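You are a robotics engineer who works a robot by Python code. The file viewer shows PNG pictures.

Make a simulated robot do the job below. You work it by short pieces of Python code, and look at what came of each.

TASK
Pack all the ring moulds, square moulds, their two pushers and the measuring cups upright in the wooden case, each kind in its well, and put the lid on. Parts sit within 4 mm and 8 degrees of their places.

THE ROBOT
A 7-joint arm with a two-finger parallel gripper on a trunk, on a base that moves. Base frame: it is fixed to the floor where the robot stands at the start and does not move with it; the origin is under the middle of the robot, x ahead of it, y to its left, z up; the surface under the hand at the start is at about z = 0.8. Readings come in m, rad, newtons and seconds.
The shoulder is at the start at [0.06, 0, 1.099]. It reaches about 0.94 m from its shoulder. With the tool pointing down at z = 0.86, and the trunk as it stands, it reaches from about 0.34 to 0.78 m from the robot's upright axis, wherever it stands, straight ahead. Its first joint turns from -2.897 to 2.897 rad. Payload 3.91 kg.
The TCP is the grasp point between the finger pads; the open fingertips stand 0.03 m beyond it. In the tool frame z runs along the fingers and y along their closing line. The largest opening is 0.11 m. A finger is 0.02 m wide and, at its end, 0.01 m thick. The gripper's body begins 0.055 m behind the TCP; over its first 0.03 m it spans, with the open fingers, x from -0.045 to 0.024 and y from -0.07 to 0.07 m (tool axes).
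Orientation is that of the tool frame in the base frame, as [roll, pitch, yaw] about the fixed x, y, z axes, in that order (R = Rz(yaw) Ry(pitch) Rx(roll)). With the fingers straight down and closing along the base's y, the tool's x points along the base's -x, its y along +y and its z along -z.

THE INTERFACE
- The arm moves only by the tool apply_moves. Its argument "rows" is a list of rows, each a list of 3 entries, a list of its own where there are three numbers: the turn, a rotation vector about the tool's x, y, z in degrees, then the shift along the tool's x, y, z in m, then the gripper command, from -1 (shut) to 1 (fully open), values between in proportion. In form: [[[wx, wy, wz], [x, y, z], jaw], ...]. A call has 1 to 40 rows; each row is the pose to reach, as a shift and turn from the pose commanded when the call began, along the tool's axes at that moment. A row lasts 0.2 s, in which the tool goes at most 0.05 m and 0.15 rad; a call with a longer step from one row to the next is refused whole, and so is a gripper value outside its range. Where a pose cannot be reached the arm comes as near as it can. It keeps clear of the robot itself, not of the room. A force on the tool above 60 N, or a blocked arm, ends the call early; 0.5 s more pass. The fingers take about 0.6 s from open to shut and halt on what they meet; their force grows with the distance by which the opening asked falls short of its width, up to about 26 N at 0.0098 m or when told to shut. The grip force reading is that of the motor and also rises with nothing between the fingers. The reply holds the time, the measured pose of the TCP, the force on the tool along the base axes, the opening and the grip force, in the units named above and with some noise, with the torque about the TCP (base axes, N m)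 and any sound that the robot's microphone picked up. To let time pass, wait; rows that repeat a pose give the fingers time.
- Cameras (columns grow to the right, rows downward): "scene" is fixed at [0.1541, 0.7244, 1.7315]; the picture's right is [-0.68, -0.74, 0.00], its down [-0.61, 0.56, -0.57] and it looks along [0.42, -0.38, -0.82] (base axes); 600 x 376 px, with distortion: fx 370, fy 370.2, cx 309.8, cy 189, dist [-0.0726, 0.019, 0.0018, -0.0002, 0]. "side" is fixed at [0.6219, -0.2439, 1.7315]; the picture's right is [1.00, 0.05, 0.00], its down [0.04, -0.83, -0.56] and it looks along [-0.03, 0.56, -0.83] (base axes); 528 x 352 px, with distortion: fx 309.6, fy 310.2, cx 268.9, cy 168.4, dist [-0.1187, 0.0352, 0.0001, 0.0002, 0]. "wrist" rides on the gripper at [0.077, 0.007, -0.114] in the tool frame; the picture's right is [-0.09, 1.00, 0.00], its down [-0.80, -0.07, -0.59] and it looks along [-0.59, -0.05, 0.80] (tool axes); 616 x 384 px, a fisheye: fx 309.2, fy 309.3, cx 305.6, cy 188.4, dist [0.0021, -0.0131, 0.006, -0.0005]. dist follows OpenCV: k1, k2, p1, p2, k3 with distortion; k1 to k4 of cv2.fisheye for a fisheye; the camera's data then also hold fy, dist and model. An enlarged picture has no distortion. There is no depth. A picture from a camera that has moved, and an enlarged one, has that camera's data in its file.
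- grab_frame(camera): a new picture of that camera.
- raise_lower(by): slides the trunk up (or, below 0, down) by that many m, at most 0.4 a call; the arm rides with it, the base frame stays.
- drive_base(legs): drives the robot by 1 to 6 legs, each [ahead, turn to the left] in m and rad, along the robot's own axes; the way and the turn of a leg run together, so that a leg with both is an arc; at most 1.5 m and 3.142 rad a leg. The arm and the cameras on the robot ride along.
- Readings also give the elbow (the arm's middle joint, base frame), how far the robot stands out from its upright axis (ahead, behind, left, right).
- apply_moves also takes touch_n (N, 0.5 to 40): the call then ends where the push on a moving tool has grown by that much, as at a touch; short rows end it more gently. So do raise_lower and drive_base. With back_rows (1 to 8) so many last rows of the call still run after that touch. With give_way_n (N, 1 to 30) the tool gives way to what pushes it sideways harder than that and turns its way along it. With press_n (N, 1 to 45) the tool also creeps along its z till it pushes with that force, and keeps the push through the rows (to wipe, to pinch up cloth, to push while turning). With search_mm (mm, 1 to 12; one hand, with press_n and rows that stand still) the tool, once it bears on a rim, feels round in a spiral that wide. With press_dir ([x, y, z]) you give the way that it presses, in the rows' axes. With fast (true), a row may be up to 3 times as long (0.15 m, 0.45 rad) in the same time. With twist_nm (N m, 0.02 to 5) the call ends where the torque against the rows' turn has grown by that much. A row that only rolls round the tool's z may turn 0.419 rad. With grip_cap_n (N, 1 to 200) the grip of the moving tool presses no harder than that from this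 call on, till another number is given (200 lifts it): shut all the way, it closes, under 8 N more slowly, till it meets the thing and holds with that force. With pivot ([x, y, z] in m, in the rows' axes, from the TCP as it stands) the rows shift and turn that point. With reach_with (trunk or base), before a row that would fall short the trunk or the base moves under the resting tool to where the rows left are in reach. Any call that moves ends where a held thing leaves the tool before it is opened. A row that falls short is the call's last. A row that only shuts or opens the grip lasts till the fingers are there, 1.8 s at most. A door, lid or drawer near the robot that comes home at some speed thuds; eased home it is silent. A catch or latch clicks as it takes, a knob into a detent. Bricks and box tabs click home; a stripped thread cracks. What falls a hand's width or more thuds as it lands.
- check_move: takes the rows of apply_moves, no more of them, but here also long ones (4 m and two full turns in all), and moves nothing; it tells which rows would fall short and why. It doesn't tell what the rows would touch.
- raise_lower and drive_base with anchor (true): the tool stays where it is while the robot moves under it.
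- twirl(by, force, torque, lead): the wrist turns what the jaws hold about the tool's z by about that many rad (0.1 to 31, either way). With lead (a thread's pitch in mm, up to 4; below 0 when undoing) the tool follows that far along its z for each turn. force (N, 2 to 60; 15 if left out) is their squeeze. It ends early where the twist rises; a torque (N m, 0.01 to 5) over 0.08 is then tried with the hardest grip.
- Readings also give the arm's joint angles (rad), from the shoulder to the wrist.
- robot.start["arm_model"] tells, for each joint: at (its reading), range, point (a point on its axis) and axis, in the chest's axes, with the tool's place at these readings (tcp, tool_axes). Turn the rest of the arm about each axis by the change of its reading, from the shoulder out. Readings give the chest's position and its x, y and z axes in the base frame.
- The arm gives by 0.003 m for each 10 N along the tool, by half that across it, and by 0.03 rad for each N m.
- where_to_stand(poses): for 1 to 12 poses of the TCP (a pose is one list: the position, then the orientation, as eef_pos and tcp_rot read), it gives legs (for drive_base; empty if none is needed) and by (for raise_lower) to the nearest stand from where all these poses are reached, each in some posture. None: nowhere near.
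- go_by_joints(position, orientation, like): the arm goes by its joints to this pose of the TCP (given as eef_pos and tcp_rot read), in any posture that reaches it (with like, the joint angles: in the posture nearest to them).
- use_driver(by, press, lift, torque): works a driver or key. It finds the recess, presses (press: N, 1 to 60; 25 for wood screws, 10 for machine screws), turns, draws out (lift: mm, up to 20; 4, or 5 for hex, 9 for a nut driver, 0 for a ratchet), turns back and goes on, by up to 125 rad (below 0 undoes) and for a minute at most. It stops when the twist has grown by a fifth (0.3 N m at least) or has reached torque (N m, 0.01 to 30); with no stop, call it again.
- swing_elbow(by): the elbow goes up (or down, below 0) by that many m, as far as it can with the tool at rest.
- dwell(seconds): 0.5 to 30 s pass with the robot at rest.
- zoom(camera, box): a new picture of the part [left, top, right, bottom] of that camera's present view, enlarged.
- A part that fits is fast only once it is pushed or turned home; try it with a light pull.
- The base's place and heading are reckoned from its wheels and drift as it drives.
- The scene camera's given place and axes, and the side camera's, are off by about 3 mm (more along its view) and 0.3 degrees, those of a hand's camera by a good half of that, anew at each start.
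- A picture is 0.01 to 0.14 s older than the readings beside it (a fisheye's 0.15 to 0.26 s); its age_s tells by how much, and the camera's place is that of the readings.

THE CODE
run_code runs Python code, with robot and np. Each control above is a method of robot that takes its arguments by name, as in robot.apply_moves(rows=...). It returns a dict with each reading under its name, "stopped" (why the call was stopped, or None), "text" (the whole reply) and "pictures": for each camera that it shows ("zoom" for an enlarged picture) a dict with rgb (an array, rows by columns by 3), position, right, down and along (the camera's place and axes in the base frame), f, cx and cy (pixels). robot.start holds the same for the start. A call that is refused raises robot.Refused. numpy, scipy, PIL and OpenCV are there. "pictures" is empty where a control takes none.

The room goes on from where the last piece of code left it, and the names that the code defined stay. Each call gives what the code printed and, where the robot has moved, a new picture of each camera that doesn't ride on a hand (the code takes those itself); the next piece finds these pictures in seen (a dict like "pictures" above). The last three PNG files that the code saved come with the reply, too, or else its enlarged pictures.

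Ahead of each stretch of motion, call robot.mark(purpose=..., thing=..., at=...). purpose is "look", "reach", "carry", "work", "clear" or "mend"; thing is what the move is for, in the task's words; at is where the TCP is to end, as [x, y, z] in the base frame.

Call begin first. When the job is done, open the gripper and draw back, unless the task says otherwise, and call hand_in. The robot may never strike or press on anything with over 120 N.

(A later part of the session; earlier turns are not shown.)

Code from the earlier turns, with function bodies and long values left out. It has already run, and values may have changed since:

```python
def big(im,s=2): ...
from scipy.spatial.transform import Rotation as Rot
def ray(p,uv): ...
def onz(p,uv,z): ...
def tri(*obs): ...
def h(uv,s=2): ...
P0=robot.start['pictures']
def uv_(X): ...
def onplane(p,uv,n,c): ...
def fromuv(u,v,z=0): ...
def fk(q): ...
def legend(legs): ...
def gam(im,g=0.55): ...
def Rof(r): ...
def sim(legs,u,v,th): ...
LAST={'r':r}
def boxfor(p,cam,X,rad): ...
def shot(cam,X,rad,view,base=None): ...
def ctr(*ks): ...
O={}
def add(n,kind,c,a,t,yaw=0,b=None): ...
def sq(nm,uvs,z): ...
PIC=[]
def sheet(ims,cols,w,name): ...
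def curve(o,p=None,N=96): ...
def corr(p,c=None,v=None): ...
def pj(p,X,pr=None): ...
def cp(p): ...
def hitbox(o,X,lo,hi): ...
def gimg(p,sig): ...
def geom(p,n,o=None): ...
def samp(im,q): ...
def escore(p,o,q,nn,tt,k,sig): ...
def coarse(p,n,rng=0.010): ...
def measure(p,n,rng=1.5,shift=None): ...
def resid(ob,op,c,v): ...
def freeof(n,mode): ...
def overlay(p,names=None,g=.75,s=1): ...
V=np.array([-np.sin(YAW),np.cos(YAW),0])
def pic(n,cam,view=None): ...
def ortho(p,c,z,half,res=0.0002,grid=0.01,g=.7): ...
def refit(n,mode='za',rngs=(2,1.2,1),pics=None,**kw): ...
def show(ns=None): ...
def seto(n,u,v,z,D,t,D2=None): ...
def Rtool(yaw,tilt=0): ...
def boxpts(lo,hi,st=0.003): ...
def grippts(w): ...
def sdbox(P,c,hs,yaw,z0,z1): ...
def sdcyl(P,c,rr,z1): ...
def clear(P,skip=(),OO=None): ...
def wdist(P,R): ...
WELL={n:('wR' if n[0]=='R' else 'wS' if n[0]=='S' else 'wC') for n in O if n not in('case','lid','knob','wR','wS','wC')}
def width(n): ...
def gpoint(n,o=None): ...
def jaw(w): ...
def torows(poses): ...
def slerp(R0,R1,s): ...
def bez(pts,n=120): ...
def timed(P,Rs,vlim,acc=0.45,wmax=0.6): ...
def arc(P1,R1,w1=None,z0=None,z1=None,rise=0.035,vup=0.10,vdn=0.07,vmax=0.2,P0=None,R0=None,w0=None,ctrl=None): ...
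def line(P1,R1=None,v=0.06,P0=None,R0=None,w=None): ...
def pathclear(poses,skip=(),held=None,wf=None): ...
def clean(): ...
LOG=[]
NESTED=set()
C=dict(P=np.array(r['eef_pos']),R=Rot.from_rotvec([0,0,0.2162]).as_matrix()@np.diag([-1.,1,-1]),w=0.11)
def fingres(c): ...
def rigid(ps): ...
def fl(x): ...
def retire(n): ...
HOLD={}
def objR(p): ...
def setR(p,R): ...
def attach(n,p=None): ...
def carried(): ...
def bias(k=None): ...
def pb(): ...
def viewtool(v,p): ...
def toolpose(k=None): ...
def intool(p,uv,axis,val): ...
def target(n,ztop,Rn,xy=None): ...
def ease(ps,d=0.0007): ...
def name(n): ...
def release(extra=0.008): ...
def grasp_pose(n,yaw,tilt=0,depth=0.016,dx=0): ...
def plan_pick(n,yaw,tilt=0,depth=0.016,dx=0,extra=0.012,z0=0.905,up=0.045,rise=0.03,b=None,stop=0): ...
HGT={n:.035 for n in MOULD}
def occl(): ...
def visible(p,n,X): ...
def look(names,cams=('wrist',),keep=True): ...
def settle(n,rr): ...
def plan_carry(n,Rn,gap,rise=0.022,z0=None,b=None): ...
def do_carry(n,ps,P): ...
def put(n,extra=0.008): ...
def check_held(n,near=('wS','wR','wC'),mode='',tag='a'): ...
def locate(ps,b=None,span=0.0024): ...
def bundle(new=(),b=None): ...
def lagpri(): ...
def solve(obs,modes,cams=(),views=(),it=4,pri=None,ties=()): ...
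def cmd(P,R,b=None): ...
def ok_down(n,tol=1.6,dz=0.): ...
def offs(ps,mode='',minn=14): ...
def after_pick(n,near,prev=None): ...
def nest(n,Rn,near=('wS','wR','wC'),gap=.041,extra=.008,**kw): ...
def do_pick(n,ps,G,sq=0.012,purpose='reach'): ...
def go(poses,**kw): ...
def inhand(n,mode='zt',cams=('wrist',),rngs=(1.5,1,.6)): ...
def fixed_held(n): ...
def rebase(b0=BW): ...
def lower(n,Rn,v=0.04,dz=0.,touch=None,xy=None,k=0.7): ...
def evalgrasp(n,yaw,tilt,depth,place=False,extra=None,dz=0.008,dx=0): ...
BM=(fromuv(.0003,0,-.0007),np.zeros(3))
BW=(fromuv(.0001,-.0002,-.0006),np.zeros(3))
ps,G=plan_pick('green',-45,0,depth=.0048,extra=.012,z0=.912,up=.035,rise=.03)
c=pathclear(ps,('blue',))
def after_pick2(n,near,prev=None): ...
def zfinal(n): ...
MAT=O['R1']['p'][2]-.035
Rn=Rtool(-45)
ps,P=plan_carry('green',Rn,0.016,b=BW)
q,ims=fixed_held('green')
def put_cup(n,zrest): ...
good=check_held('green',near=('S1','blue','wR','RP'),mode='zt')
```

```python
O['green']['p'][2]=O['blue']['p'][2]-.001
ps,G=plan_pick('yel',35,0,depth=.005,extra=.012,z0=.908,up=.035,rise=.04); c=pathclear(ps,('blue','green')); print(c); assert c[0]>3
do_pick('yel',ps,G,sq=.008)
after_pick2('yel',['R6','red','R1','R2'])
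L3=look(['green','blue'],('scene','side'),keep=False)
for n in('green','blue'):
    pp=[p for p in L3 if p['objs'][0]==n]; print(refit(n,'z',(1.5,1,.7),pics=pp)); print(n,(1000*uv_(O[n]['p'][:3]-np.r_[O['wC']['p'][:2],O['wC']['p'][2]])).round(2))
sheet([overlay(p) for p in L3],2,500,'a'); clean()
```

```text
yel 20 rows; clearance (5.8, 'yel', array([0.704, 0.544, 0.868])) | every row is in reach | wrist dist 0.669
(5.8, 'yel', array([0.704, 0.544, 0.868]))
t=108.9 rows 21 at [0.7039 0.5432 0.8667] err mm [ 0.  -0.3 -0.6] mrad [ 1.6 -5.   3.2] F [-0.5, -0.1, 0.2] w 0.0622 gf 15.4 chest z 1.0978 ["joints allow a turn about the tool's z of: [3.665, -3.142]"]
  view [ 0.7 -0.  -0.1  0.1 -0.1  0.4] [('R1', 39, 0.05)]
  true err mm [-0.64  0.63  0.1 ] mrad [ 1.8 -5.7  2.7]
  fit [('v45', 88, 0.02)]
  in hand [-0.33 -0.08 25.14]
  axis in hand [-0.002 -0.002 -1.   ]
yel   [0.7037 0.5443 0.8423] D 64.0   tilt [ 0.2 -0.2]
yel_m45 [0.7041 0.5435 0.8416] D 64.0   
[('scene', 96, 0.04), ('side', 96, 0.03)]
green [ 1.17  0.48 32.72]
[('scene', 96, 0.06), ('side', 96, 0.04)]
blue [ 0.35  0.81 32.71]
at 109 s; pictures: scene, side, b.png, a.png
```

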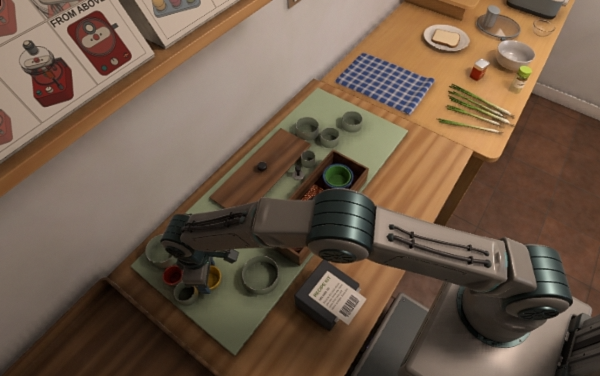

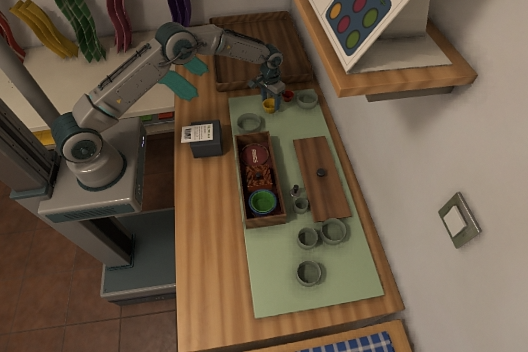

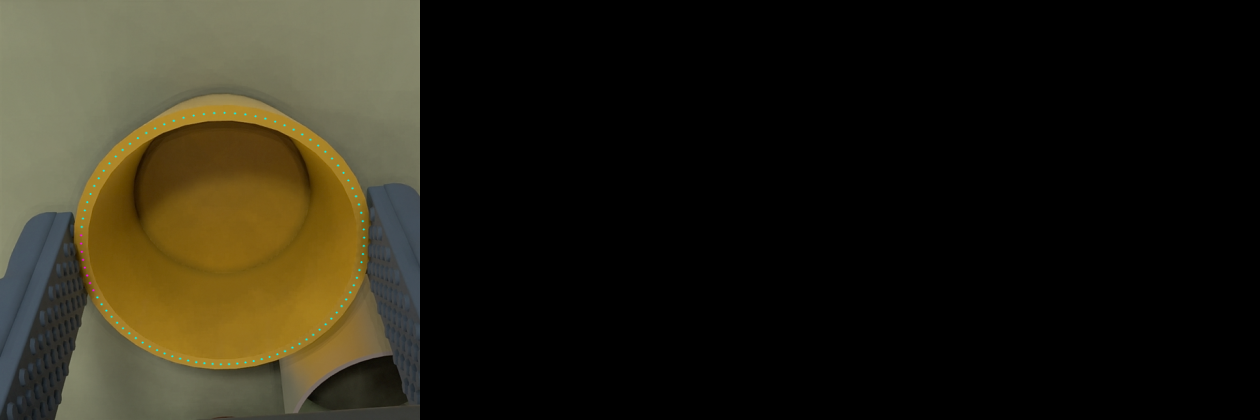

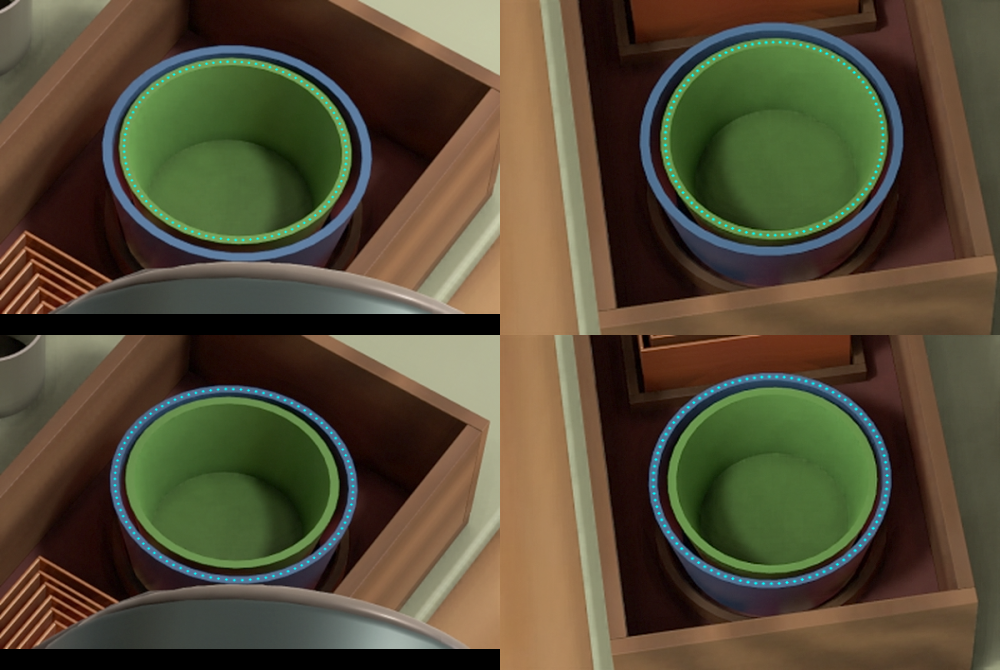

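```python
def zfinal(n):
    if n in('green','yel','red'):
        Ro=HOLD['R']; up=Ro[:,2]; tips=np.array([[x,y,.03] for x in(-.01,.01) for y in(-width(n)/2-.005,width(n)/2+.005)])
        return O['blue']['p'][2]+0.0020-((tips-HOLD['P'])@up).min()
    return O[HOLD['src']]['p'][2]+0.008
Rn=Rtool(10); ps,P=plan_carry('yel',Rn,0.016,b=BW); do_carry('yel',ps,P)
good=check_held('yel',near=('S1','blue','wR','wS'),mode='zt'); assert good and np.hypot(*(O['yel']['p'][:2]-O['wC']['p'][:2]))<.003
lower('yel',Rn,v=.03,k=.5); good=check_held('yel',near=('S1','blue','wR','wS'),mode='zt'); assert ok_down('yel')
put_cup('yel',O['blue']['p'][2])
print([(y,t,evalgrasp('red',y,t,.005,extra=.012)) for y in (10,15,20,25) for t in (11,13)])
```

```text
yel 21 rows; hand (18.0, 'R6', array([0.704, 0.544, 0.873])) part (9.9, 'R6', array([0.704, 0.544, 0.83 ])) | every row is in reach
t=113.3 rows 21 at [0.6036 0.0976 0.9061] err mm [-0.8  0.2 -0.4] mrad [-2.6 -5.8  3.5] F [0.8, 0.0, -0.4] w 0.0622 gf 15.7 chest z 1.0977 ["joints allow a turn about the tool's z of: [4.363, -3.316]"]
  view [-0.2  0.8  2.7 -0.4 -0.2 -1.1] [('S1', 65, 0.04), ('blue', 46, 0.06), ('wR', 63, 0.26), ('wS', 38, 0.21)]
  true err mm [-0.89 -0.91  3.09] mrad [-1.9 -4.7  3. ]
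  in hand [-0.24 -0.05 24.86]
  in-hand change [ 0.09  0.04 -0.28] n 88 rms 0.02
  from its place mm [-0.98 -0.68 19.62] yaw -36.50 tilt [-0.02 -0.16]
t=114.4 rows 4 at [0.6035 0.0976 0.891 ] err mm [-1.4 -0.2  0.4] mrad [-2.3 -8.   8. ] F [-0.3, 0.2, 0.0] w 0.0622 gf 15.6 chest z 1.0977 ["joints allow a turn about the tool's z of: [4.363, -3.316]"]
  view [ 0.1 -0.1  0.6  0.2  0.2 -1.2] [('S1', 56, 0.07), ('blue', 69, 0.06), ('wR', 53, 0.29), ('wS', 38, 0.15)]
  true err mm [ 0.15 -0.95  0.47] mrad [-2.3 -5.9  4.9]
  in hand [-0.29 -0.11 25.1 ]
  in-hand change [-0.05 -0.06  0.24] n 89 rms 0.02
  from its place mm [ 0.72 -0.36  1.13] yaw -36.47 tilt [-0.08 -0.3 ]
t=114.9 rows 1 at [0.6037 0.0976 0.8908] err mm [-1.2 -0.3  0.2] mrad [-2.5 -7.  -2. ] F [0.6, -0.5, 0.2] w 0.069 gf 0.0 chest z 1.0977 ['mean force: [0.15, 0.23, 0.02]', "joints allow a turn about the tool's z of: [4.363, -3.316]"]
[('v48', 96, 0.03)]
  rests at [-0.25 -1.2   0.39]
[(10, 11, 'R2 17.7 /721'), (10, 13, 'R2 17.6 /714'), (15, 11, 'R2 14.2 /720'), (15, 13, 'R2 14.1 /712'), (20, 11, 'R2 10.8 /719'), (20, 13, 'R2 10.7 /712'), (25, 11, 'R2 7.7 /719'), (25, 13, 'R2 7.6 /711')]
at 115 s; pictures: scene, side, a.png, b.png
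```

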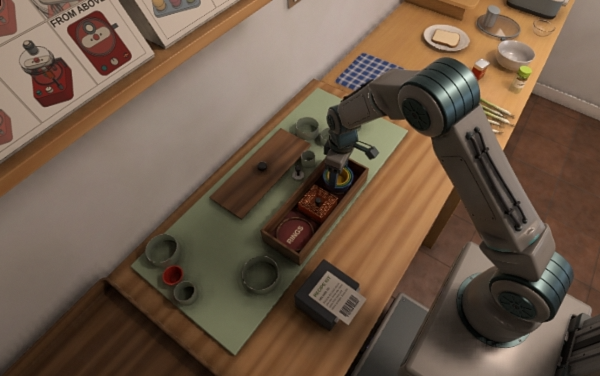

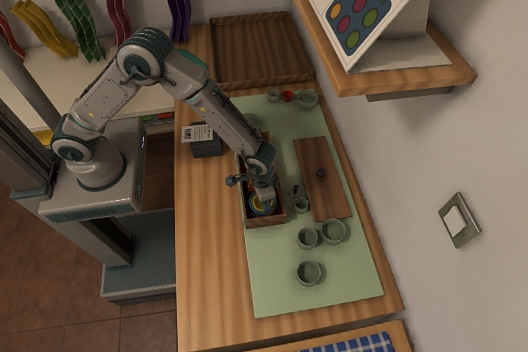

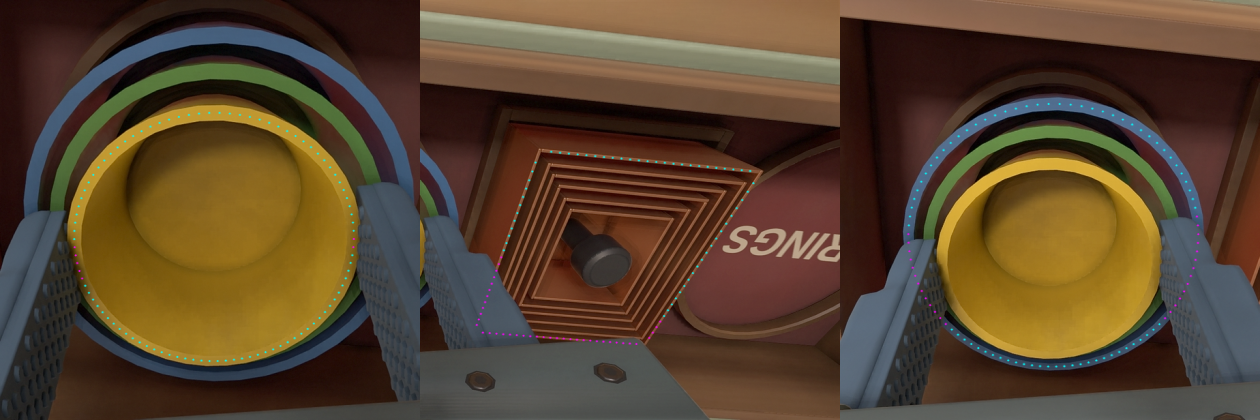

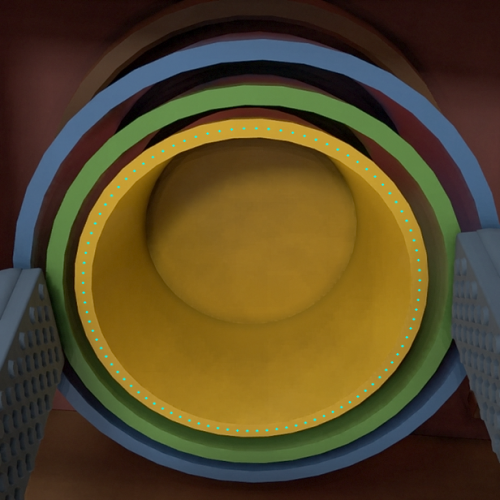

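```python
PIC[:]=[p for p in PIC if not(p['objs'][0]=='blue' and p['view'] in('v42','v43'))]
O['blue']['p'][:2]=O['wC']['p'][:2]+fromuv(.00035,.0008)[:2]
for v in('v46','v47'): bundle([p for p in PIC if p['view']==v])
O['yel']['p'][2]=O['blue']['p'][2]
ps,G=plan_pick('red',15,12,depth=.005,extra=.012,z0=.908,up=.04,rise=.04); c=pathclear(ps,('blue','green','yel')); print(c); assert c[0]>3
do_pick('red',ps,G,sq=.008)
after_pick2('red',['R6','R2','R1'])
def survey(ns,mode='z',cams=('scene','side'),tag='a'):
    L3=look(ns,cams,keep=False)
    for n in ns:
        pp=[p for p in L3 if p['objs'][0]==n]; p0=O[n]['p'].copy(); f=refit(n,mode,(1.2,.8,.7),pics=pp); w=O[WELL[n]]['p']
        print('  %-5s'%n,(1000*uv_(O[n]['p'][:3]-w[:3])).round(2),'yaw %.2f'%np.degrees(O[n]['p'][5]-w[5]) if O[n]['kind']=='sq' else '',np.degrees(O[n]['p'][6:]).round(1) if 't' in mode else '',f)
    sheet([overlay(p,ns) for p in L3 if p['objs'][0]==ns[0]],2,600,tag); clean()
survey(['blue','green','yel'])
```

```text
view [-0.1  1.1  2.5 -0.3 -0.4 -0.1] [('S1', 65, 0.01), ('blue', 45, 0.05), ('wR', 66, 0.29), ('wS', 38, 0.11)]
  view [ 0.2  0.2  0.6 -0.4 -0.1  0.1] [('S1', 56, 0.04), ('blue', 68, 0.04), ('wR', 49, 0.21), ('wS', 38, 0.09)]
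red 20 rows; clearance (5.9, 'red', array([0.779, 0.592, 0.863])) | every row is in reach | wrist dist 0.716
(5.9, 'red', array([0.779, 0.592, 0.863]))
t=119.7 rows 21 at [0.7797 0.5942 0.8632] err mm [0.6 2.1 0.5] mrad [-2.7 -3.4  2.5] F [-0.2, 0.9, 0.0] w 0.0502 gf 16.3 chest z 1.096 ["joints allow a turn about the tool's z of: [2.967, -3.316]"]
  view [ 0.4  1.1 -0.2  0.1 -0.  -0.3] [('R6', 96, 0.0)]
  true err mm [-1.11  0.77  0.52] mrad [-2.2 -0.7  1.3]
  fit [('v49', 87, 0.02)]
  in hand [-0.67 -0.1  25.94]
  axis in hand [-0.207 -0.003 -0.978]
red   [0.7838 0.5943 0.838 ] D 51.9   tilt [ 0. -0.]
red_m49 [0.7843 0.5932 0.8376] D 51.9   
  blue  [ 0.35  0.82 32.72]   [('scene', 96, 0.06), ('side', 96, 0.07)]
  green [ 1.2   0.42 32.64]   [('scene', 96, 0.03), ('side', 96, 0.03)]
  yel   [ 0.41 -0.24 32.71]   [('scene', 96, 0.04), ('side', 96, 0.04)]
at 120 s; pictures: scene, side, b.png, a.png
```

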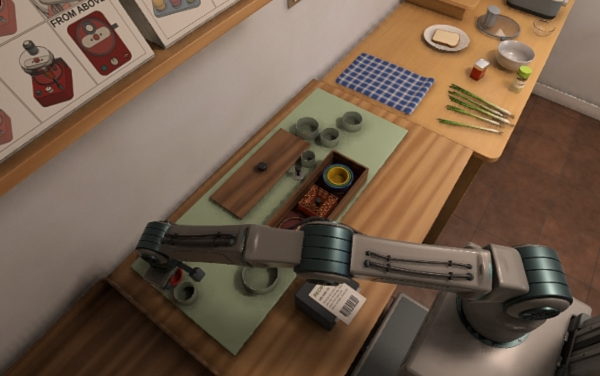

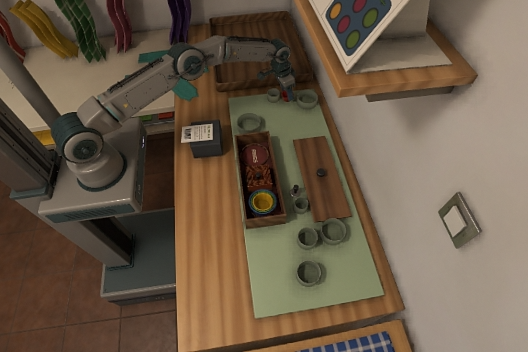

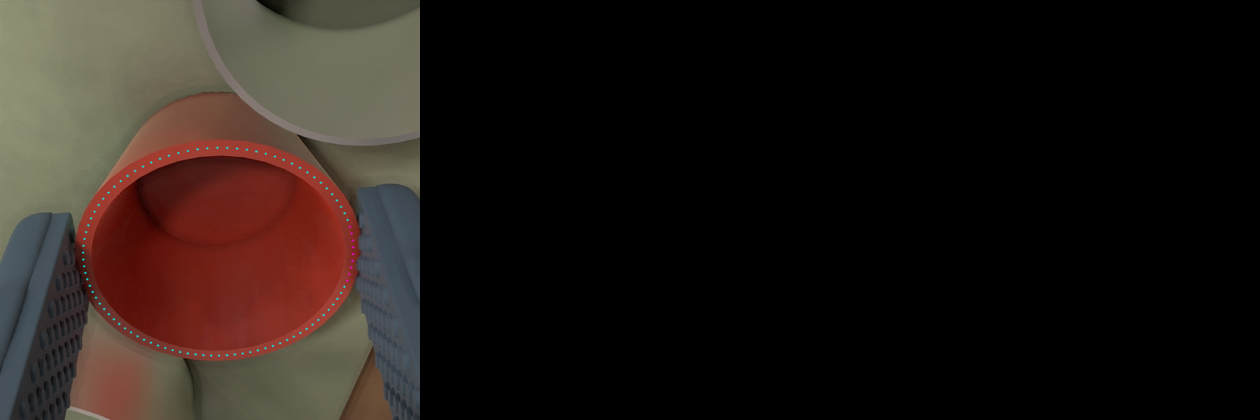

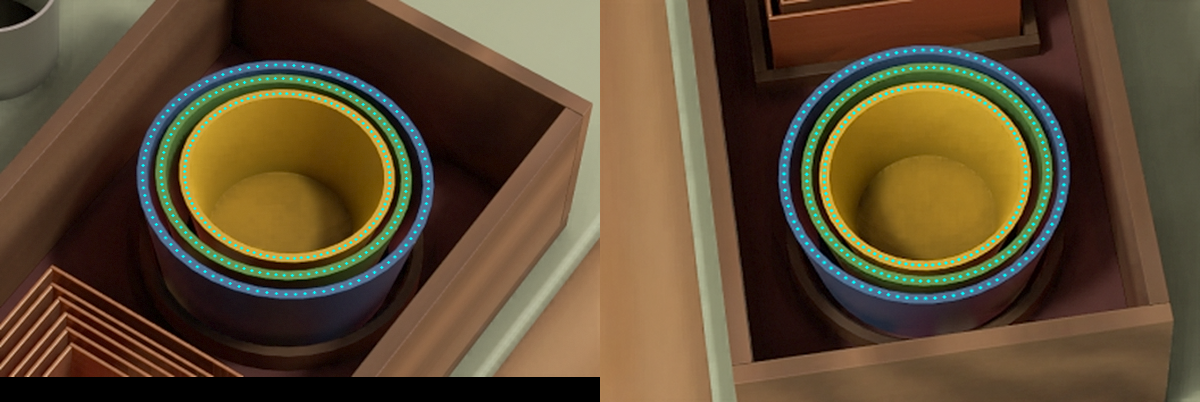

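```python
Rn=Rtool(0,12); ps,P=plan_carry('red',Rn,0.016,b=BW); do_carry('red',ps,P)
good=check_held('red',near=('S1','blue','green','wS'),mode='zt'); assert good and np.hypot(*(O['red']['p'][:2]-O['wC']['p'][:2]))<.003
lower('red',Rn,v=.03,k=.5,dz=-.0004); good=check_held('red',near=('S1','blue','green','wS'),mode='zt'); assert ok_down('red')
put_cup('red',O['blue']['p'][2])
```

```text
red 23 rows; hand (16.2, 'R2', array([0.779, 0.592, 0.868])) part (9.9, 'R6', array([0.785, 0.594, 0.827])) | every row is in reach
STOPPED stopped in row 10: the held thing left the tool; the commanded pose is now the measured one
clock: 122.0
eef_pos: [0.6213, 0.6045, 0.961]
tcp_rot: [-3.141, 0.212, -2.734]
ft_force: [0.0, 0.8, 0.1]
wrist_torque: [-0.02, -0.03, 0.01]
grip_width: 0.0442
grasp_force: 0.0
joint angles: [-0.485, 0.85, -0.272, 1.326, 0.25, 0.784, -0.03]
elbow: [0.2945, 0.4597, 1.3209]
joints allow a turn about the tool's z of: [3.491, -3.665]
trunk travel left (down, up): [-0.542, 0.068]
robot x, y, heading: [-0.0091, 0.2526, 0.216]
stands out: [0.724, 0.252, 0.269, 0.258]
chest position: [-0.0063, 0.2559, 1.0961]
chest axes: [[0.9767, 0.2148, -0.0006], [-0.2148, 0.9767, -0.0017], [0.0002, 0.0018, 1.0]]
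stopped in row 10: the held thing left the tool; the commanded pose is now the measured one
t=122.0 rows 23 at [0.7307 0.4665 0.961 ] err mm [131.9 369.   53.2] mrad [  2.6  -3.1 204. ] F [0.0, 0.8, 0.1] w 0.0442 gf 0.0 chest z 1.0961 ["joints allow a turn about the tool's z of: [3.491, -3.665]", 'stopped in row 10: the held thing left the tool; the commanded pose is now the measured one']
Traceback (most recent call last):
  File "code73", line 2, in <module>
    Rn=Rtool(0,12); ps,P=plan_carry('red',Rn,0.016,b=BW); do_carry('red',ps,P)
                                                          ~~~~~~~~^^^^^^^^^^^^
  File "code40", line 52, in do_carry
    robot.mark(purpose='carry',thing=name(n),at=fl(P)); return go(ps)
                                                               ~~^^^^
  File "code52", line 11, in go
    if not kw.get('touch_n'): raise RuntimeError('stopped')
                              ^^^^^^^^^^^^^^^^^^^^^^^^^^^^^
RuntimeError: stopped
at 122 s; pictures: scene, side
```

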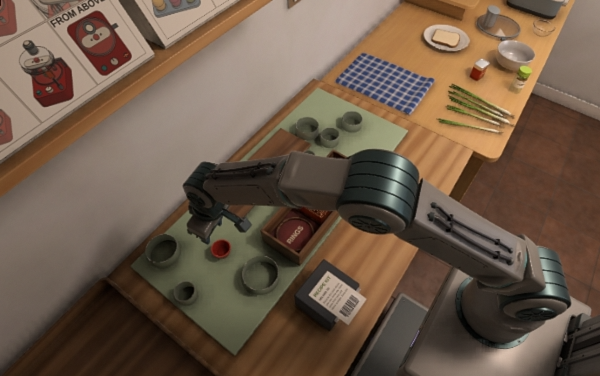

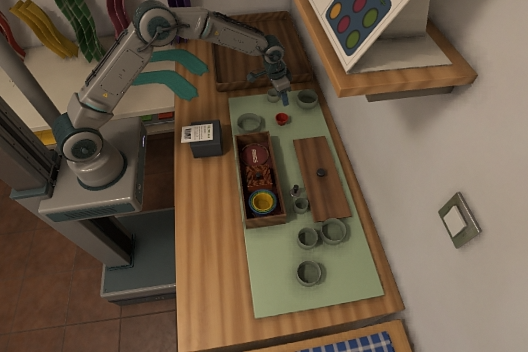

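```python
HOLD.clear(); C['w']=width('red')-.008
def restand():
    r=robot.dwell(seconds=0.5); LAST['r']=r
    C['P']=np.array(r['eef_pos']); C['R']=Rof(r); LOG.append(dict(r={k:v for k,v in r.items() if k!='pictures'},P=C['P'].copy(),R=C['R'].copy(),w=C['w'])); return r
r=restand(); P0s=r.get('pictures')
z=O['red_m49']['p'][2]; X=(onz(P0['scene'],(220,247),z)+onz(P0['side'],(282,117),z))/2; print(uv_(X))
O['red']['p'][:]=O['red_m49']['p']; O['red']['p'][:2]=X[:2]
L=look(['red'],('scene','side'),keep=False); ob=[]
for p in L:
    sh,q=coarse(p,'red',.012); ob.append(measure(p,'red',1,sh))
solve(ob,{'red':''}); print(refit('red','zt',(1.5,1,.7),pics=L)); show(['red','red_m49'])
L2=look(['R6','R2','R1','lid']); bundle(L2,(np.zeros(3),np.zeros(3))); pb()
Lw=look(['red'],keep=False); offs(Lw); offs(look(['R6','R2','R1'],('side',),keep=False))
sheet([overlay(p) for p in L+Lw],3,450,'a'); clean()
print([(y,evalgrasp('red',y,0,.005,extra=.012)) for y in (0,10,20)])
```

```text
[0.7426 0.4705 0.8376]
[('scene', 96, 0.04), ('side', 96, 0.04)]
red   [0.7353 0.4652 0.8375] D 51.9   tilt [-0.1 -0.2]
red_m49 [0.7843 0.5932 0.8376] D 51.9   
  view [-0.8  1.2 -1.5 -0.5  1.   1.2] [('R6', 96, 0.03), ('R2', 43, 0.07), ('lid', 93, 0.32)]
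  true err mm [-0.28 -0.22 -1.27] mrad [-1.8  1.9  0.7]
  red/v51 d [ 0.3  -0.23  0.  ] yaw 0.00  n 96 rms 0.07 
  R6/side d [0.11 0.47 0.  ] yaw 0.00  n 69 rms 0.20 POOR
  R2/side d [-0.22  0.09  0.  ] yaw 0.00  n 96 rms 0.08 
  R1/side d [-0.22  0.    0.  ] yaw 0.00  n 96 rms 0.07 
[(0, 'mat 22.9 /668'), (10, 'mat 22.9 /668'), (20, 'mat 22.9 /668')]
at 123 s; pictures: scene, side, a.png
```

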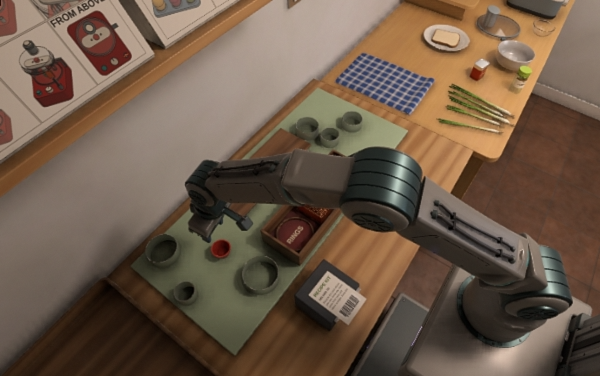

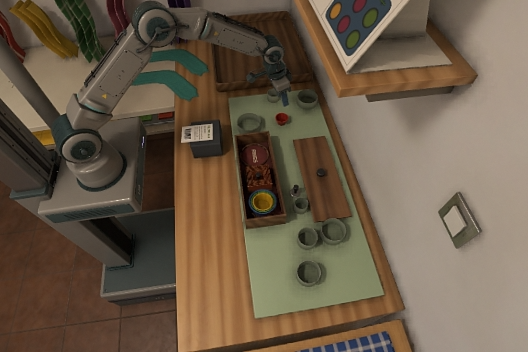

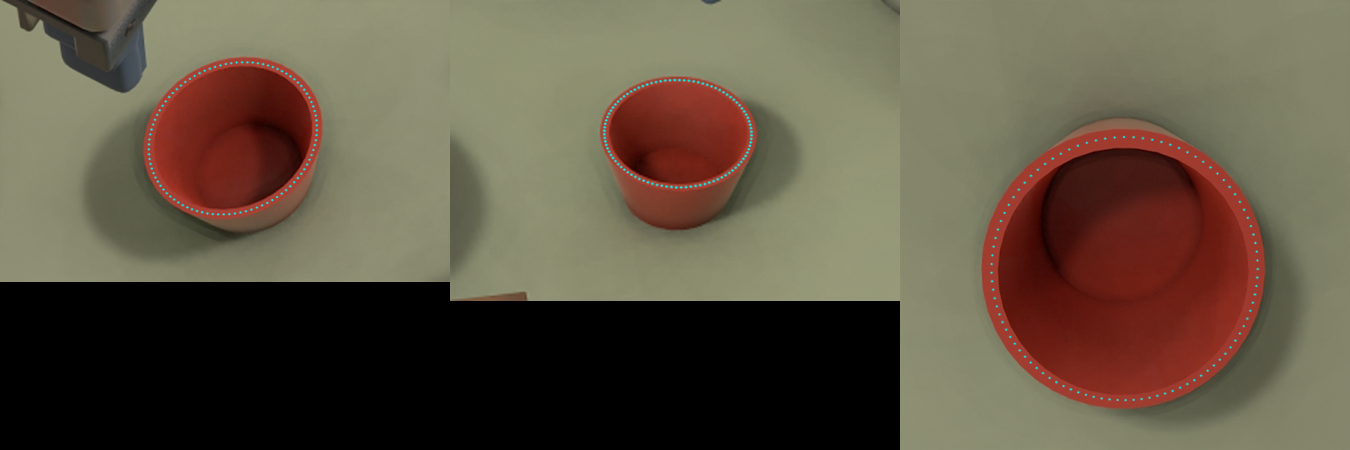

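```python
b=bias(); C['P']=C['P']+b[0]-fromuv(0,.0002,-.0005); C['R']=Rot.from_rotvec(b[1]+.001*V).as_matrix()@C['R']; LOG[-1]['P']=C['P'].copy(); LOG[-1]['R']=C['R'].copy()
O['red']['p'][6:]=0
G,R=grasp_pose('red',10,0,.006); P,Rc=cmd(G,R,BM); H=P+[0,0,.025]
ps=ease(arc(P,Rc,width('red')+.012,z1=H[2],vmax=.1,ctrl=[C['P']+(H-C['P'])*.33,H+[0,0,.02]])); print(len(ps),pathclear(ps))
do_pick('red',ps,G,sq=.008,purpose='mend')
PIC.extend(L)
after_pick2('red',['R6','R2','R1','lid']); print(zfinal('red')-O['blue']['p'][2])
```

```text
8 (6.0, 'red', array([0.735, 0.465, 0.863]))
t=124.8 rows 9 at [0.7364 0.467  0.8627] err mm [1.4 1.8 0.5] mrad [ 1.4  1.3 -4.4] F [0.6, 0.6, -0.2] w 0.0509 gf 17.3 chest z 1.0964 ["joints allow a turn about the tool's z of: [3.316, -3.491]"]
  view [-1.1 -0.4 -1.3 -0.2 -0.2  0.8] [('R6', 96, 0.01), ('lid', 50, 0.35)]
  true err mm [ 1.19  0.2  -0.14] mrad [ 1.6  3.  -3.9]
  fit [('v52', 96, 0.02)]
  in hand [ 0.46 -0.14 24.38]
  axis in hand [ 0.002  0.002 -1.   ]
red   [0.7357 0.4653 0.8377] D 51.9   tilt [-0.   0.1]
red_m52 [0.7353 0.4652 0.8375] D 51.9   
0.0076890592739904395
at 125 s; pictures: scene, side, b.png
```

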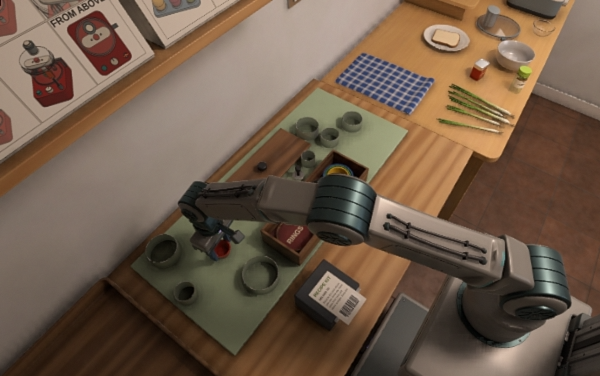

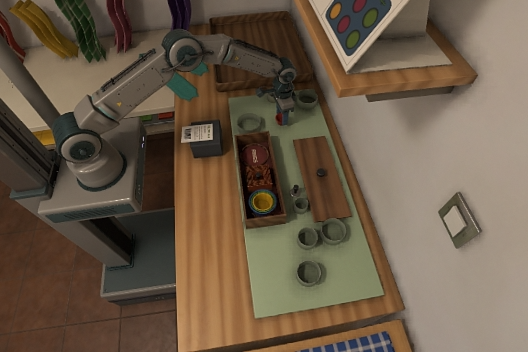

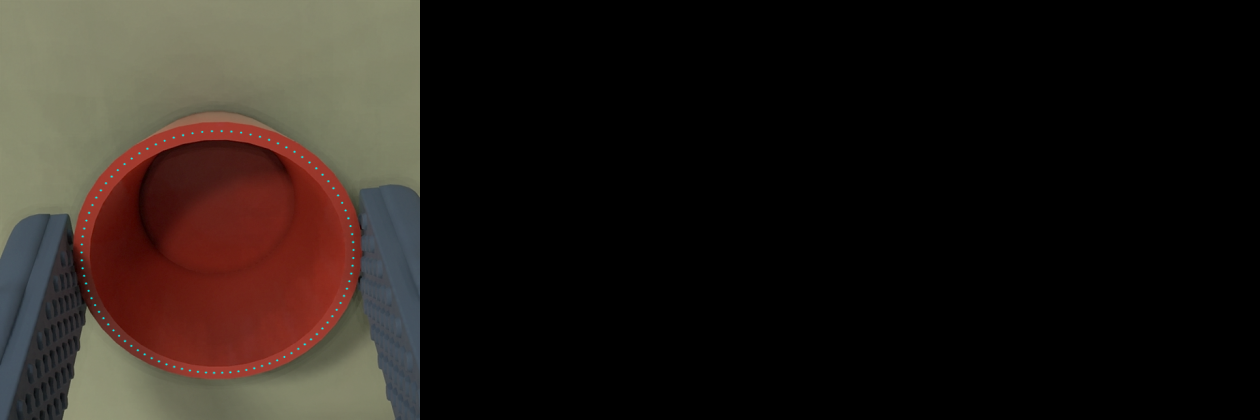

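```python
timed.__defaults__=(0.32,0.6)
def plan_carry(n,Rn,gap,rise=0.018,z0=None,b=None,vmax=.15,ctrl=None):
    P,R=target(n,zfinal(n),Rn); Ph,Rh=cmd(P+[0,0,gap],R,b or BW)
    lift=O['case']['p'][2]+0.006-MAT; z1=P[2]+max(gap+0.012,0.055 if n not in('green','yel','red') else .042)
    ps=ease(arc(Ph,Rh,z0=C['P'][2]+(z0 or lift-0.012),z1=z1,rise=rise+.012,vmax=vmax,ctrl=ctrl(np.r_[Ph[:2],z1]) if ctrl else None))
    o=O[n]; Hh=HGT.get(n,.004); X=curve(o,N=48)[0]; X=np.concatenate([X,X-[0,0,Hh/2],X-[0,0,Hh]]); Pt,Rt=toolpose(); Y=(X-Pt)@Rt; m=(999,)
    prev=(C['P'],C['R'])
    for q in ps:
        for s in(.33,.67,1):
            W=Y@slerp(prev[1],q[1],s).T+prev[0]+s*(q[0]-prev[0])
            c=[c for c in clear(W,(n,WELL[n])+tuple(k for k in NESTED if WELL[k]==WELL[n])) if c[1]!='mat'][0]
            if c[0]<m[0]: m=c+(uv_(W.mean(0)).round(3),)
        prev=q
    ck=robot.check_move(rows=torows(ps))['text']; hc=pathclear(ps,(n,),wf=width(n))
    print(n,len(ps),'rows; hand',hc,'part',m,'|',ck[:200]); assert m[0]>5 and hc[0]>3
    return ps,P
Rn=Rtool(0,0); ps,P=plan_carry('red',Rn,0.016,b=BW); do_carry('red',ps,P)
good=check_held('red',near=('S1','blue','green','wS'),mode='zt'); assert good and np.hypot(*(O['red']['p'][:2]-O['wC']['p'][:2]))<.004
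lower('red',Rn,v=.03,k=.75); good=check_held('red',near=('S1','blue','green','wS'),mode='zt'); assert ok_down('red')
put_cup('red',O['blue']['p'][2])
```

```text
red 22 rows; hand (21.4, 'blue', array([0.605, 0.097, 0.906])) part (24.8, 'case', array([0.701, 0.369, 0.909])) | every row is in reach
t=129.5 rows 22 at [0.6047 0.097  0.9085] err mm [-0.7 -0.4  2.2] mrad [-0.2  4.3  0.1] F [0.2, 0.0, 0.2] w 0.0509 gf 17.8 chest z 1.0967 ["joints allow a turn about the tool's z of: [4.189, -3.491]"]
  view [ 1.5  0.8  0.8  0.  -0.3  0.1] [('S1', 89, 0.02), ('blue', 71, 0.03), ('green', 44, 0.03), ('wS', 43, 0.09)]
  true err mm [-0.71 -0.28  1.  ] mrad [-0.   4.2 -0.6]
  in hand [ 0.41 -0.19 24.51]
  in-hand change [-0.06 -0.05  0.12] n 93 rms 0.02
  from its place mm [-0.83 -0.08 17.58] yaw -21.29 tilt [-0.05  0.17]
t=130.5 rows 4 at [0.6051 0.0979 0.8909] err mm [-0.9  0.4  0.5] mrad [-0.5  4.4 -0.3] F [0.1, 0.0, 0.0] w 0.0509 gf 17.4 chest z 1.0967 ["joints allow a turn about the tool's z of: [4.189, -3.491]"]
  view [-0.7  1.1  1.4 -0.4 -0.2 -1. ] [('S1', 93, 0.04), ('blue', 71, 0.05), ('green', 65, 0.03), ('wS', 42, 0.08)]
  true err mm [ 0.13 -0.58  1.91] mrad [-0.3  5.8  0.5]
  in hand [ 0.43 -0.13 24.35]
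  in-hand change [ 0.03  0.06 -0.16] n 87 rms 0.02
  from its place mm [ 0.51 -0.13  2.52] yaw -21.21 tilt [-0.03  0.14]
t=131.1 rows 1 at [0.6052 0.0983 0.8904] err mm [-0.8  0.8  0. ] mrad [-0.5  4.4 -0.3] F [0.8, -0.6, -0.4] w 0.0575 gf 0.0 chest z 1.0967 ['mean force: [0.03, -0.07, -0.09]', "joints allow a turn about the tool's z of: [4.189, -3.491]"]
[('v55', 96, 0.02)]
  rests at [ 0.9  -0.95 -0.6 ]
at 131 s; pictures: scene, side, a.png, b.png
```

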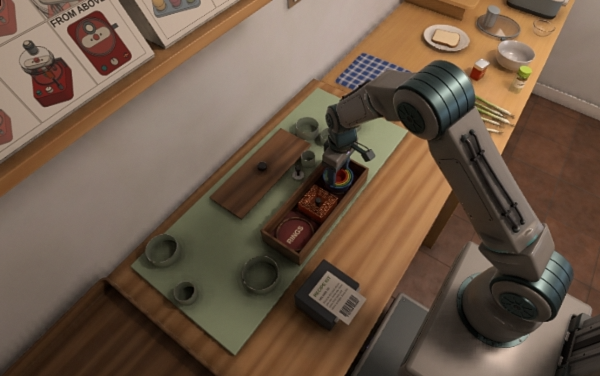

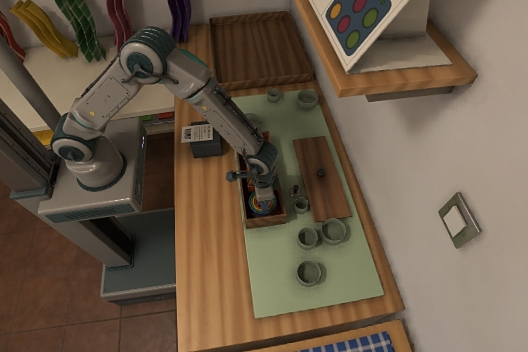

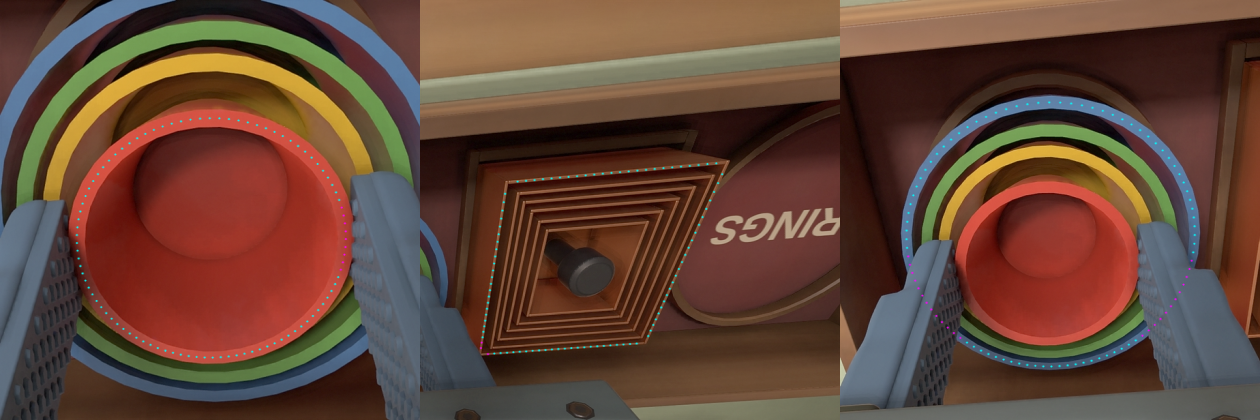

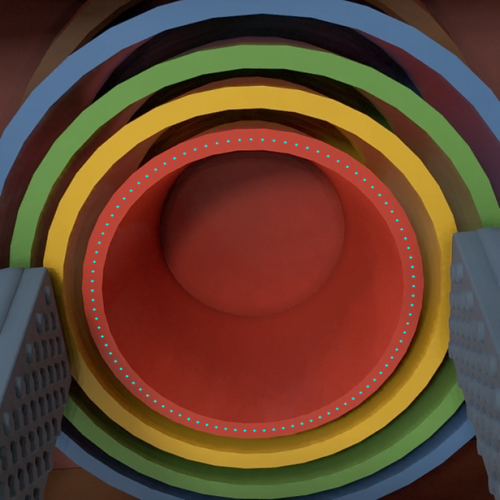

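```python
O['red']['p'][2]=O['blue']['p'][2]; MAT=O['R1']['p'][2]-.035; show(['RP','R7','SP_m2'])
def width(n): return 0.017 if n in('RP','SP') else 2*O[n]['p'][3]+O[n]['t']
ps,G=plan_pick('RP',0,0,depth=.015,extra=.014,z0=.908,up=.04,rise=.025); c=pathclear(ps,('blue','green','yel','red')); print(c); assert c[0]>3
do_pick('RP',ps,G,sq=.007)
retire('RP'); L2=look(['R7','R5','R3','lid']); bundle(L2,BM); pb(); src='RP_m%d'%len(LOG); O['RP']['p'][:]=O[src]['p']
L=look(['RP'],('wrist','scene','side'),keep=False); res=offs(L); attach('RP',res['RP','wrist']); HOLD['src']=src; carried()
big(overlay(L[0]),1.5).save('b.png')
survey(['blue','green','yel','red'])
```

```text
RP    [0.7233 0.1379 0.8135] D 36.5   
R7    [0.728  0.0776 0.8445] D 44.0   
SP_m2 [0.7238 0.328  0.8139] D 32.8  yaw -0.05 
RP 11 rows; clearance (7.5, 'RP', array([0.723, 0.138, 0.88 ])) | every row is in reach | wrist dist 0.630
(7.5, 'RP', array([0.723, 0.138, 0.88 ]))
t=134.0 rows 12 at [0.7232 0.139  0.8686] err mm [0.2 1.1 1.4] mrad [-4.6 -1.   0.1] F [0.7, 0.2, 0.3] w 0.0168 gf 18.8 chest z 1.0977 ["joints allow a turn about the tool's z of: [3.84, -3.316]"]
  view [-0.3 -0.4  0.3 -0.2 -0.3  0.1] [('R7', 96, 0.01), ('R5', 96, 0.03), ('lid', 30, 0.8)]
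  true err mm [ 0.33 -0.77  0.65] mrad [-5.3  1.   1.5]
  RP/v56 d [ 1.33 -0.53  0.  ] yaw 0.00  n 43 rms 0.13 
  RP/scene d [ 0.19 -0.74  0.  ] yaw 0.00  n 75 rms 0.07 
  RP/side d [ 0.48 -1.    0.  ] yaw 0.00  n 84 rms 0.25 
  in hand [-1.35  0.55 54.3 ]
  blue  [ 0.34  0.83 32.73]   [('scene', 96, 0.04), ('side', 96, 0.04)]
  green [ 1.2   0.42 32.65]   [('scene', 96, 0.03), ('side', 96, 0.04)]
  yel   [ 0.43 -0.2  32.67]   [('scene', 96, 0.03), ('side', 96, 0.05)]
  red   [ 0.3  -0.35 32.47]   [('scene', 96, 0.09), ('side', 96, 0.06)]
at 134 s; pictures: scene, side, b.png, a.png
```

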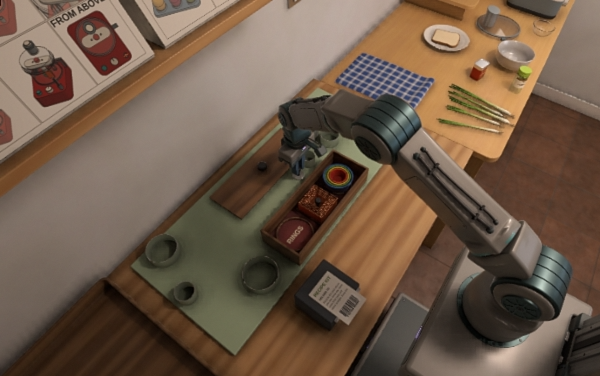

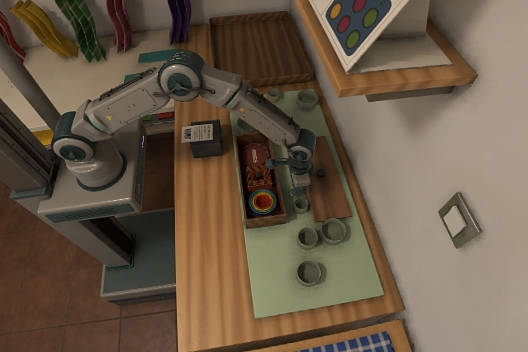

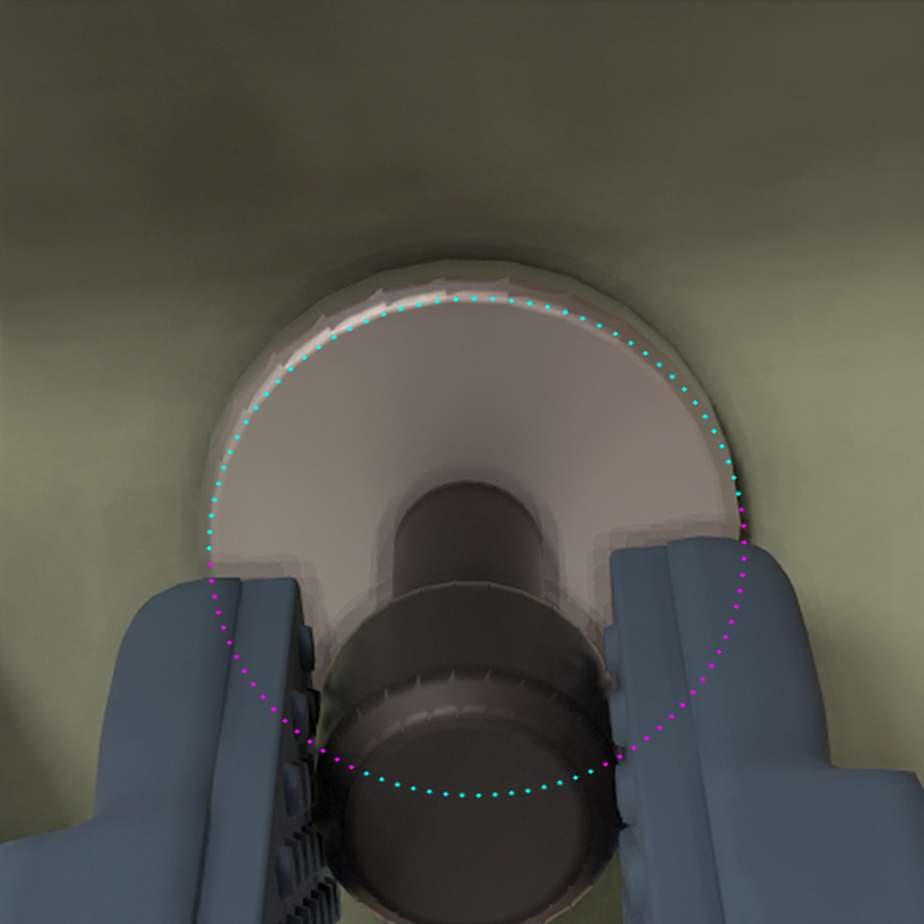

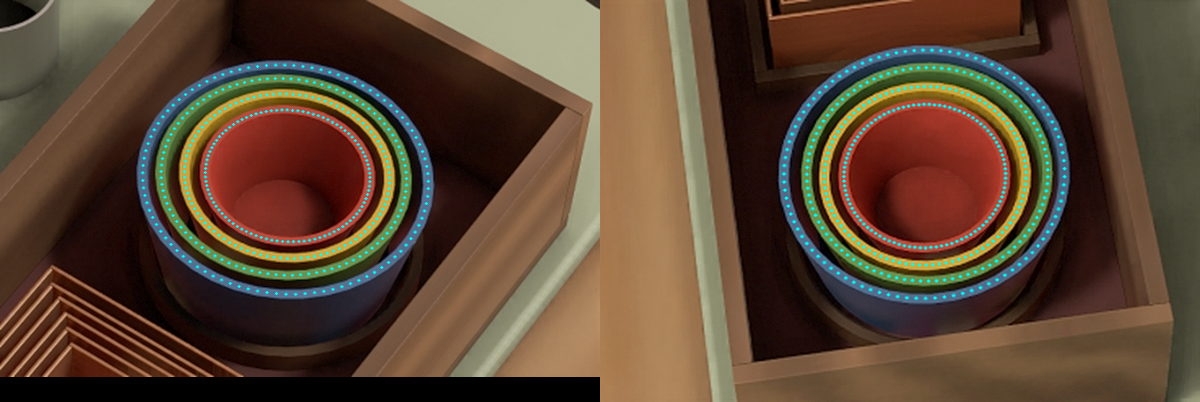

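```python
zz=HOLD['P'][2]; a_=[intool(L[0],h(u,1.5),2,zz) for u in [(393,552),(543,545),(465,481)]]; print(a_)
HOLD['P'][:2]=[(a_[2][0]-5)/1000*.5+.5*(-.00035),(a_[0][1]+a_[1][1])/2000]; print(HOLD['P']); carried()
def check_pose(n,near):
    L2=look(near); bundle(L2); pb(); carried(); d=O[n]['p'][:3]-np.r_[O[WELL[n]]['p'][:2],zfinal(n)]; print('  from its place mm',(1000*uv_(d)).round(2))
    L=look([n],keep=False); sheet([overlay(p) for p in L+L2[:2]],3,420,'a'); clean()
Rn=Rtool(0); ps,P=plan_carry('RP',Rn,0.012); do_carry('RP',ps,P); check_pose('RP',('wR','S1','blue','wS'))
lower('RP',Rn,v=.03,k=.6); check_pose('RP',('wR','S1','blue','wS')); assert ok_down('RP')
put('RP',.012)
print([(y,evalgrasp('R7',y,0,.018)) for y in (-15,0,15)])
ps,G=plan_pick('R7',0,0,depth=.018,extra=.012,up=.045); c=pathclear(ps,('RP',)); print(c); assert c[0]>3
do_pick('R7',ps,G,sq=.008); after_pick2('R7',['R5','R3','R4','blue'],'RP')
```

```text
[array([-0.1764, -5.0471, 54.2966]), array([-0.5705,  5.1808, 54.2966]), array([ 4.4968,  0.28  , 54.2966])]
[-0.0004  0.0001  0.0543]
RP 17 rows; hand (19.5, 'R7', array([0.723, 0.138, 0.872])) part (17.4, 'lid', array([0.723, 0.138, 0.814])) | every row is in reach
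t=137.6 rows 17 at [0.6063 0.3116 0.8891] err mm [1.2 0.9 0.7] mrad [-1.3  1.   0.1] F [0.9, 0.6, -1.2] w 0.0169 gf 16.1 chest z 1.0978 ["joints allow a turn about the tool's z of: [3.665, -4.014]"]
  view [-1.1 -0.8  2.1 -1.7  0.6 -0.6] [('wR', 65, 0.05), ('S1', 96, 0.1), ('blue', 96, 0.09), ('wS', 48, 0.05)]
  true err mm [0.44 0.08 2.15] mrad [-2.7  0.4 -0.6]
  from its place mm [ 0.24  0.1  14.82]
t=138.7 rows 4 at [0.6052 0.3123 0.8773] err mm [0.3 1.7 0.9] mrad [-2.9  1.2 -0.3] F [-0.5, 0.7, -0.7] w 0.0169 gf 15.7 chest z 1.0978 ["joints allow a turn about the tool's z of: [3.84, -4.014]"]
  view [ 0.3  0.8  1.1 -0.9 -0.3 -1.7] [('wR', 63, 0.05), ('S1', 72, 0.13), ('blue', 86, 0.07), ('wS', 49, 0.04)]
  true err mm [0.28 0.38 0.5 ] mrad [-4.   0.8  0.8]
  from its place mm [-0.06  0.38  1.15]
t=139.3 rows 1 at [0.606  0.3123 0.877 ] err mm [1.1 1.6 0.6] mrad [-2.9  1.2 -0.3] F [-0.2, 0.4, -0.6] w 0.0288 gf 0.0 chest z 1.0978 ['mean force: [0.03, 0.09, -0.34]', "joints allow a turn about the tool's z of: [3.84, -4.014]"]
[(-15, 'lid 12.6 /649'), (0, 'mat 16.9 /649'), (15, 'lid 12.7 /649')]
R7 16 rows; clearance (6.0, 'R7', array([0.728, 0.078, 0.87 ])) | every row is in reach | wrist dist 0.649
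(6.0, 'R7', array([0.728, 0.078, 0.87 ]))
t=143.2 rows 17 at [0.7276 0.0777 0.8578] err mm [-0.2  0.2  0.7] mrad [-1.6  2.  -1.9] F [0.4, 1.3, 0.0] w 0.043 gf 18.5 chest z 1.0978 ["joints allow a turn about the tool's z of: [3.84, -3.142]"]
  view [-0.1 -0.  -0.4  0.9  0.2 -0.2] [('R5', 96, 0.02), ('R4', 61, 0.03), ('blue', 39, 0.06)]
  true err mm [-0.08 -0.06  0.97] mrad [ 0.4  2.5 -2.9]
  fit [('v60', 80, 0.01)]
  in hand [-0.36 -0.25 12.97]
  axis in hand [ 0.001 -0.001 -1.   ]
R7    [0.7281 0.0772 0.8451] D 44.0   tilt [0.  0.1]
R7_m60 [0.7281 0.0776 0.8444] D 44.0   
  RP/scene d [-0.5   0.53  0.  ] yaw 0.00  n 77 rms 0.08 
  RP/side d [-0.15 -0.13  0.  ] yaw 0.00  n 84 rms 0.08 
  from well: {'scene': array([-0.6,  0.9]), 'side': array([-0.2,  0.3])}
at 143 s; pictures: scene, side, a.png, b.png
```

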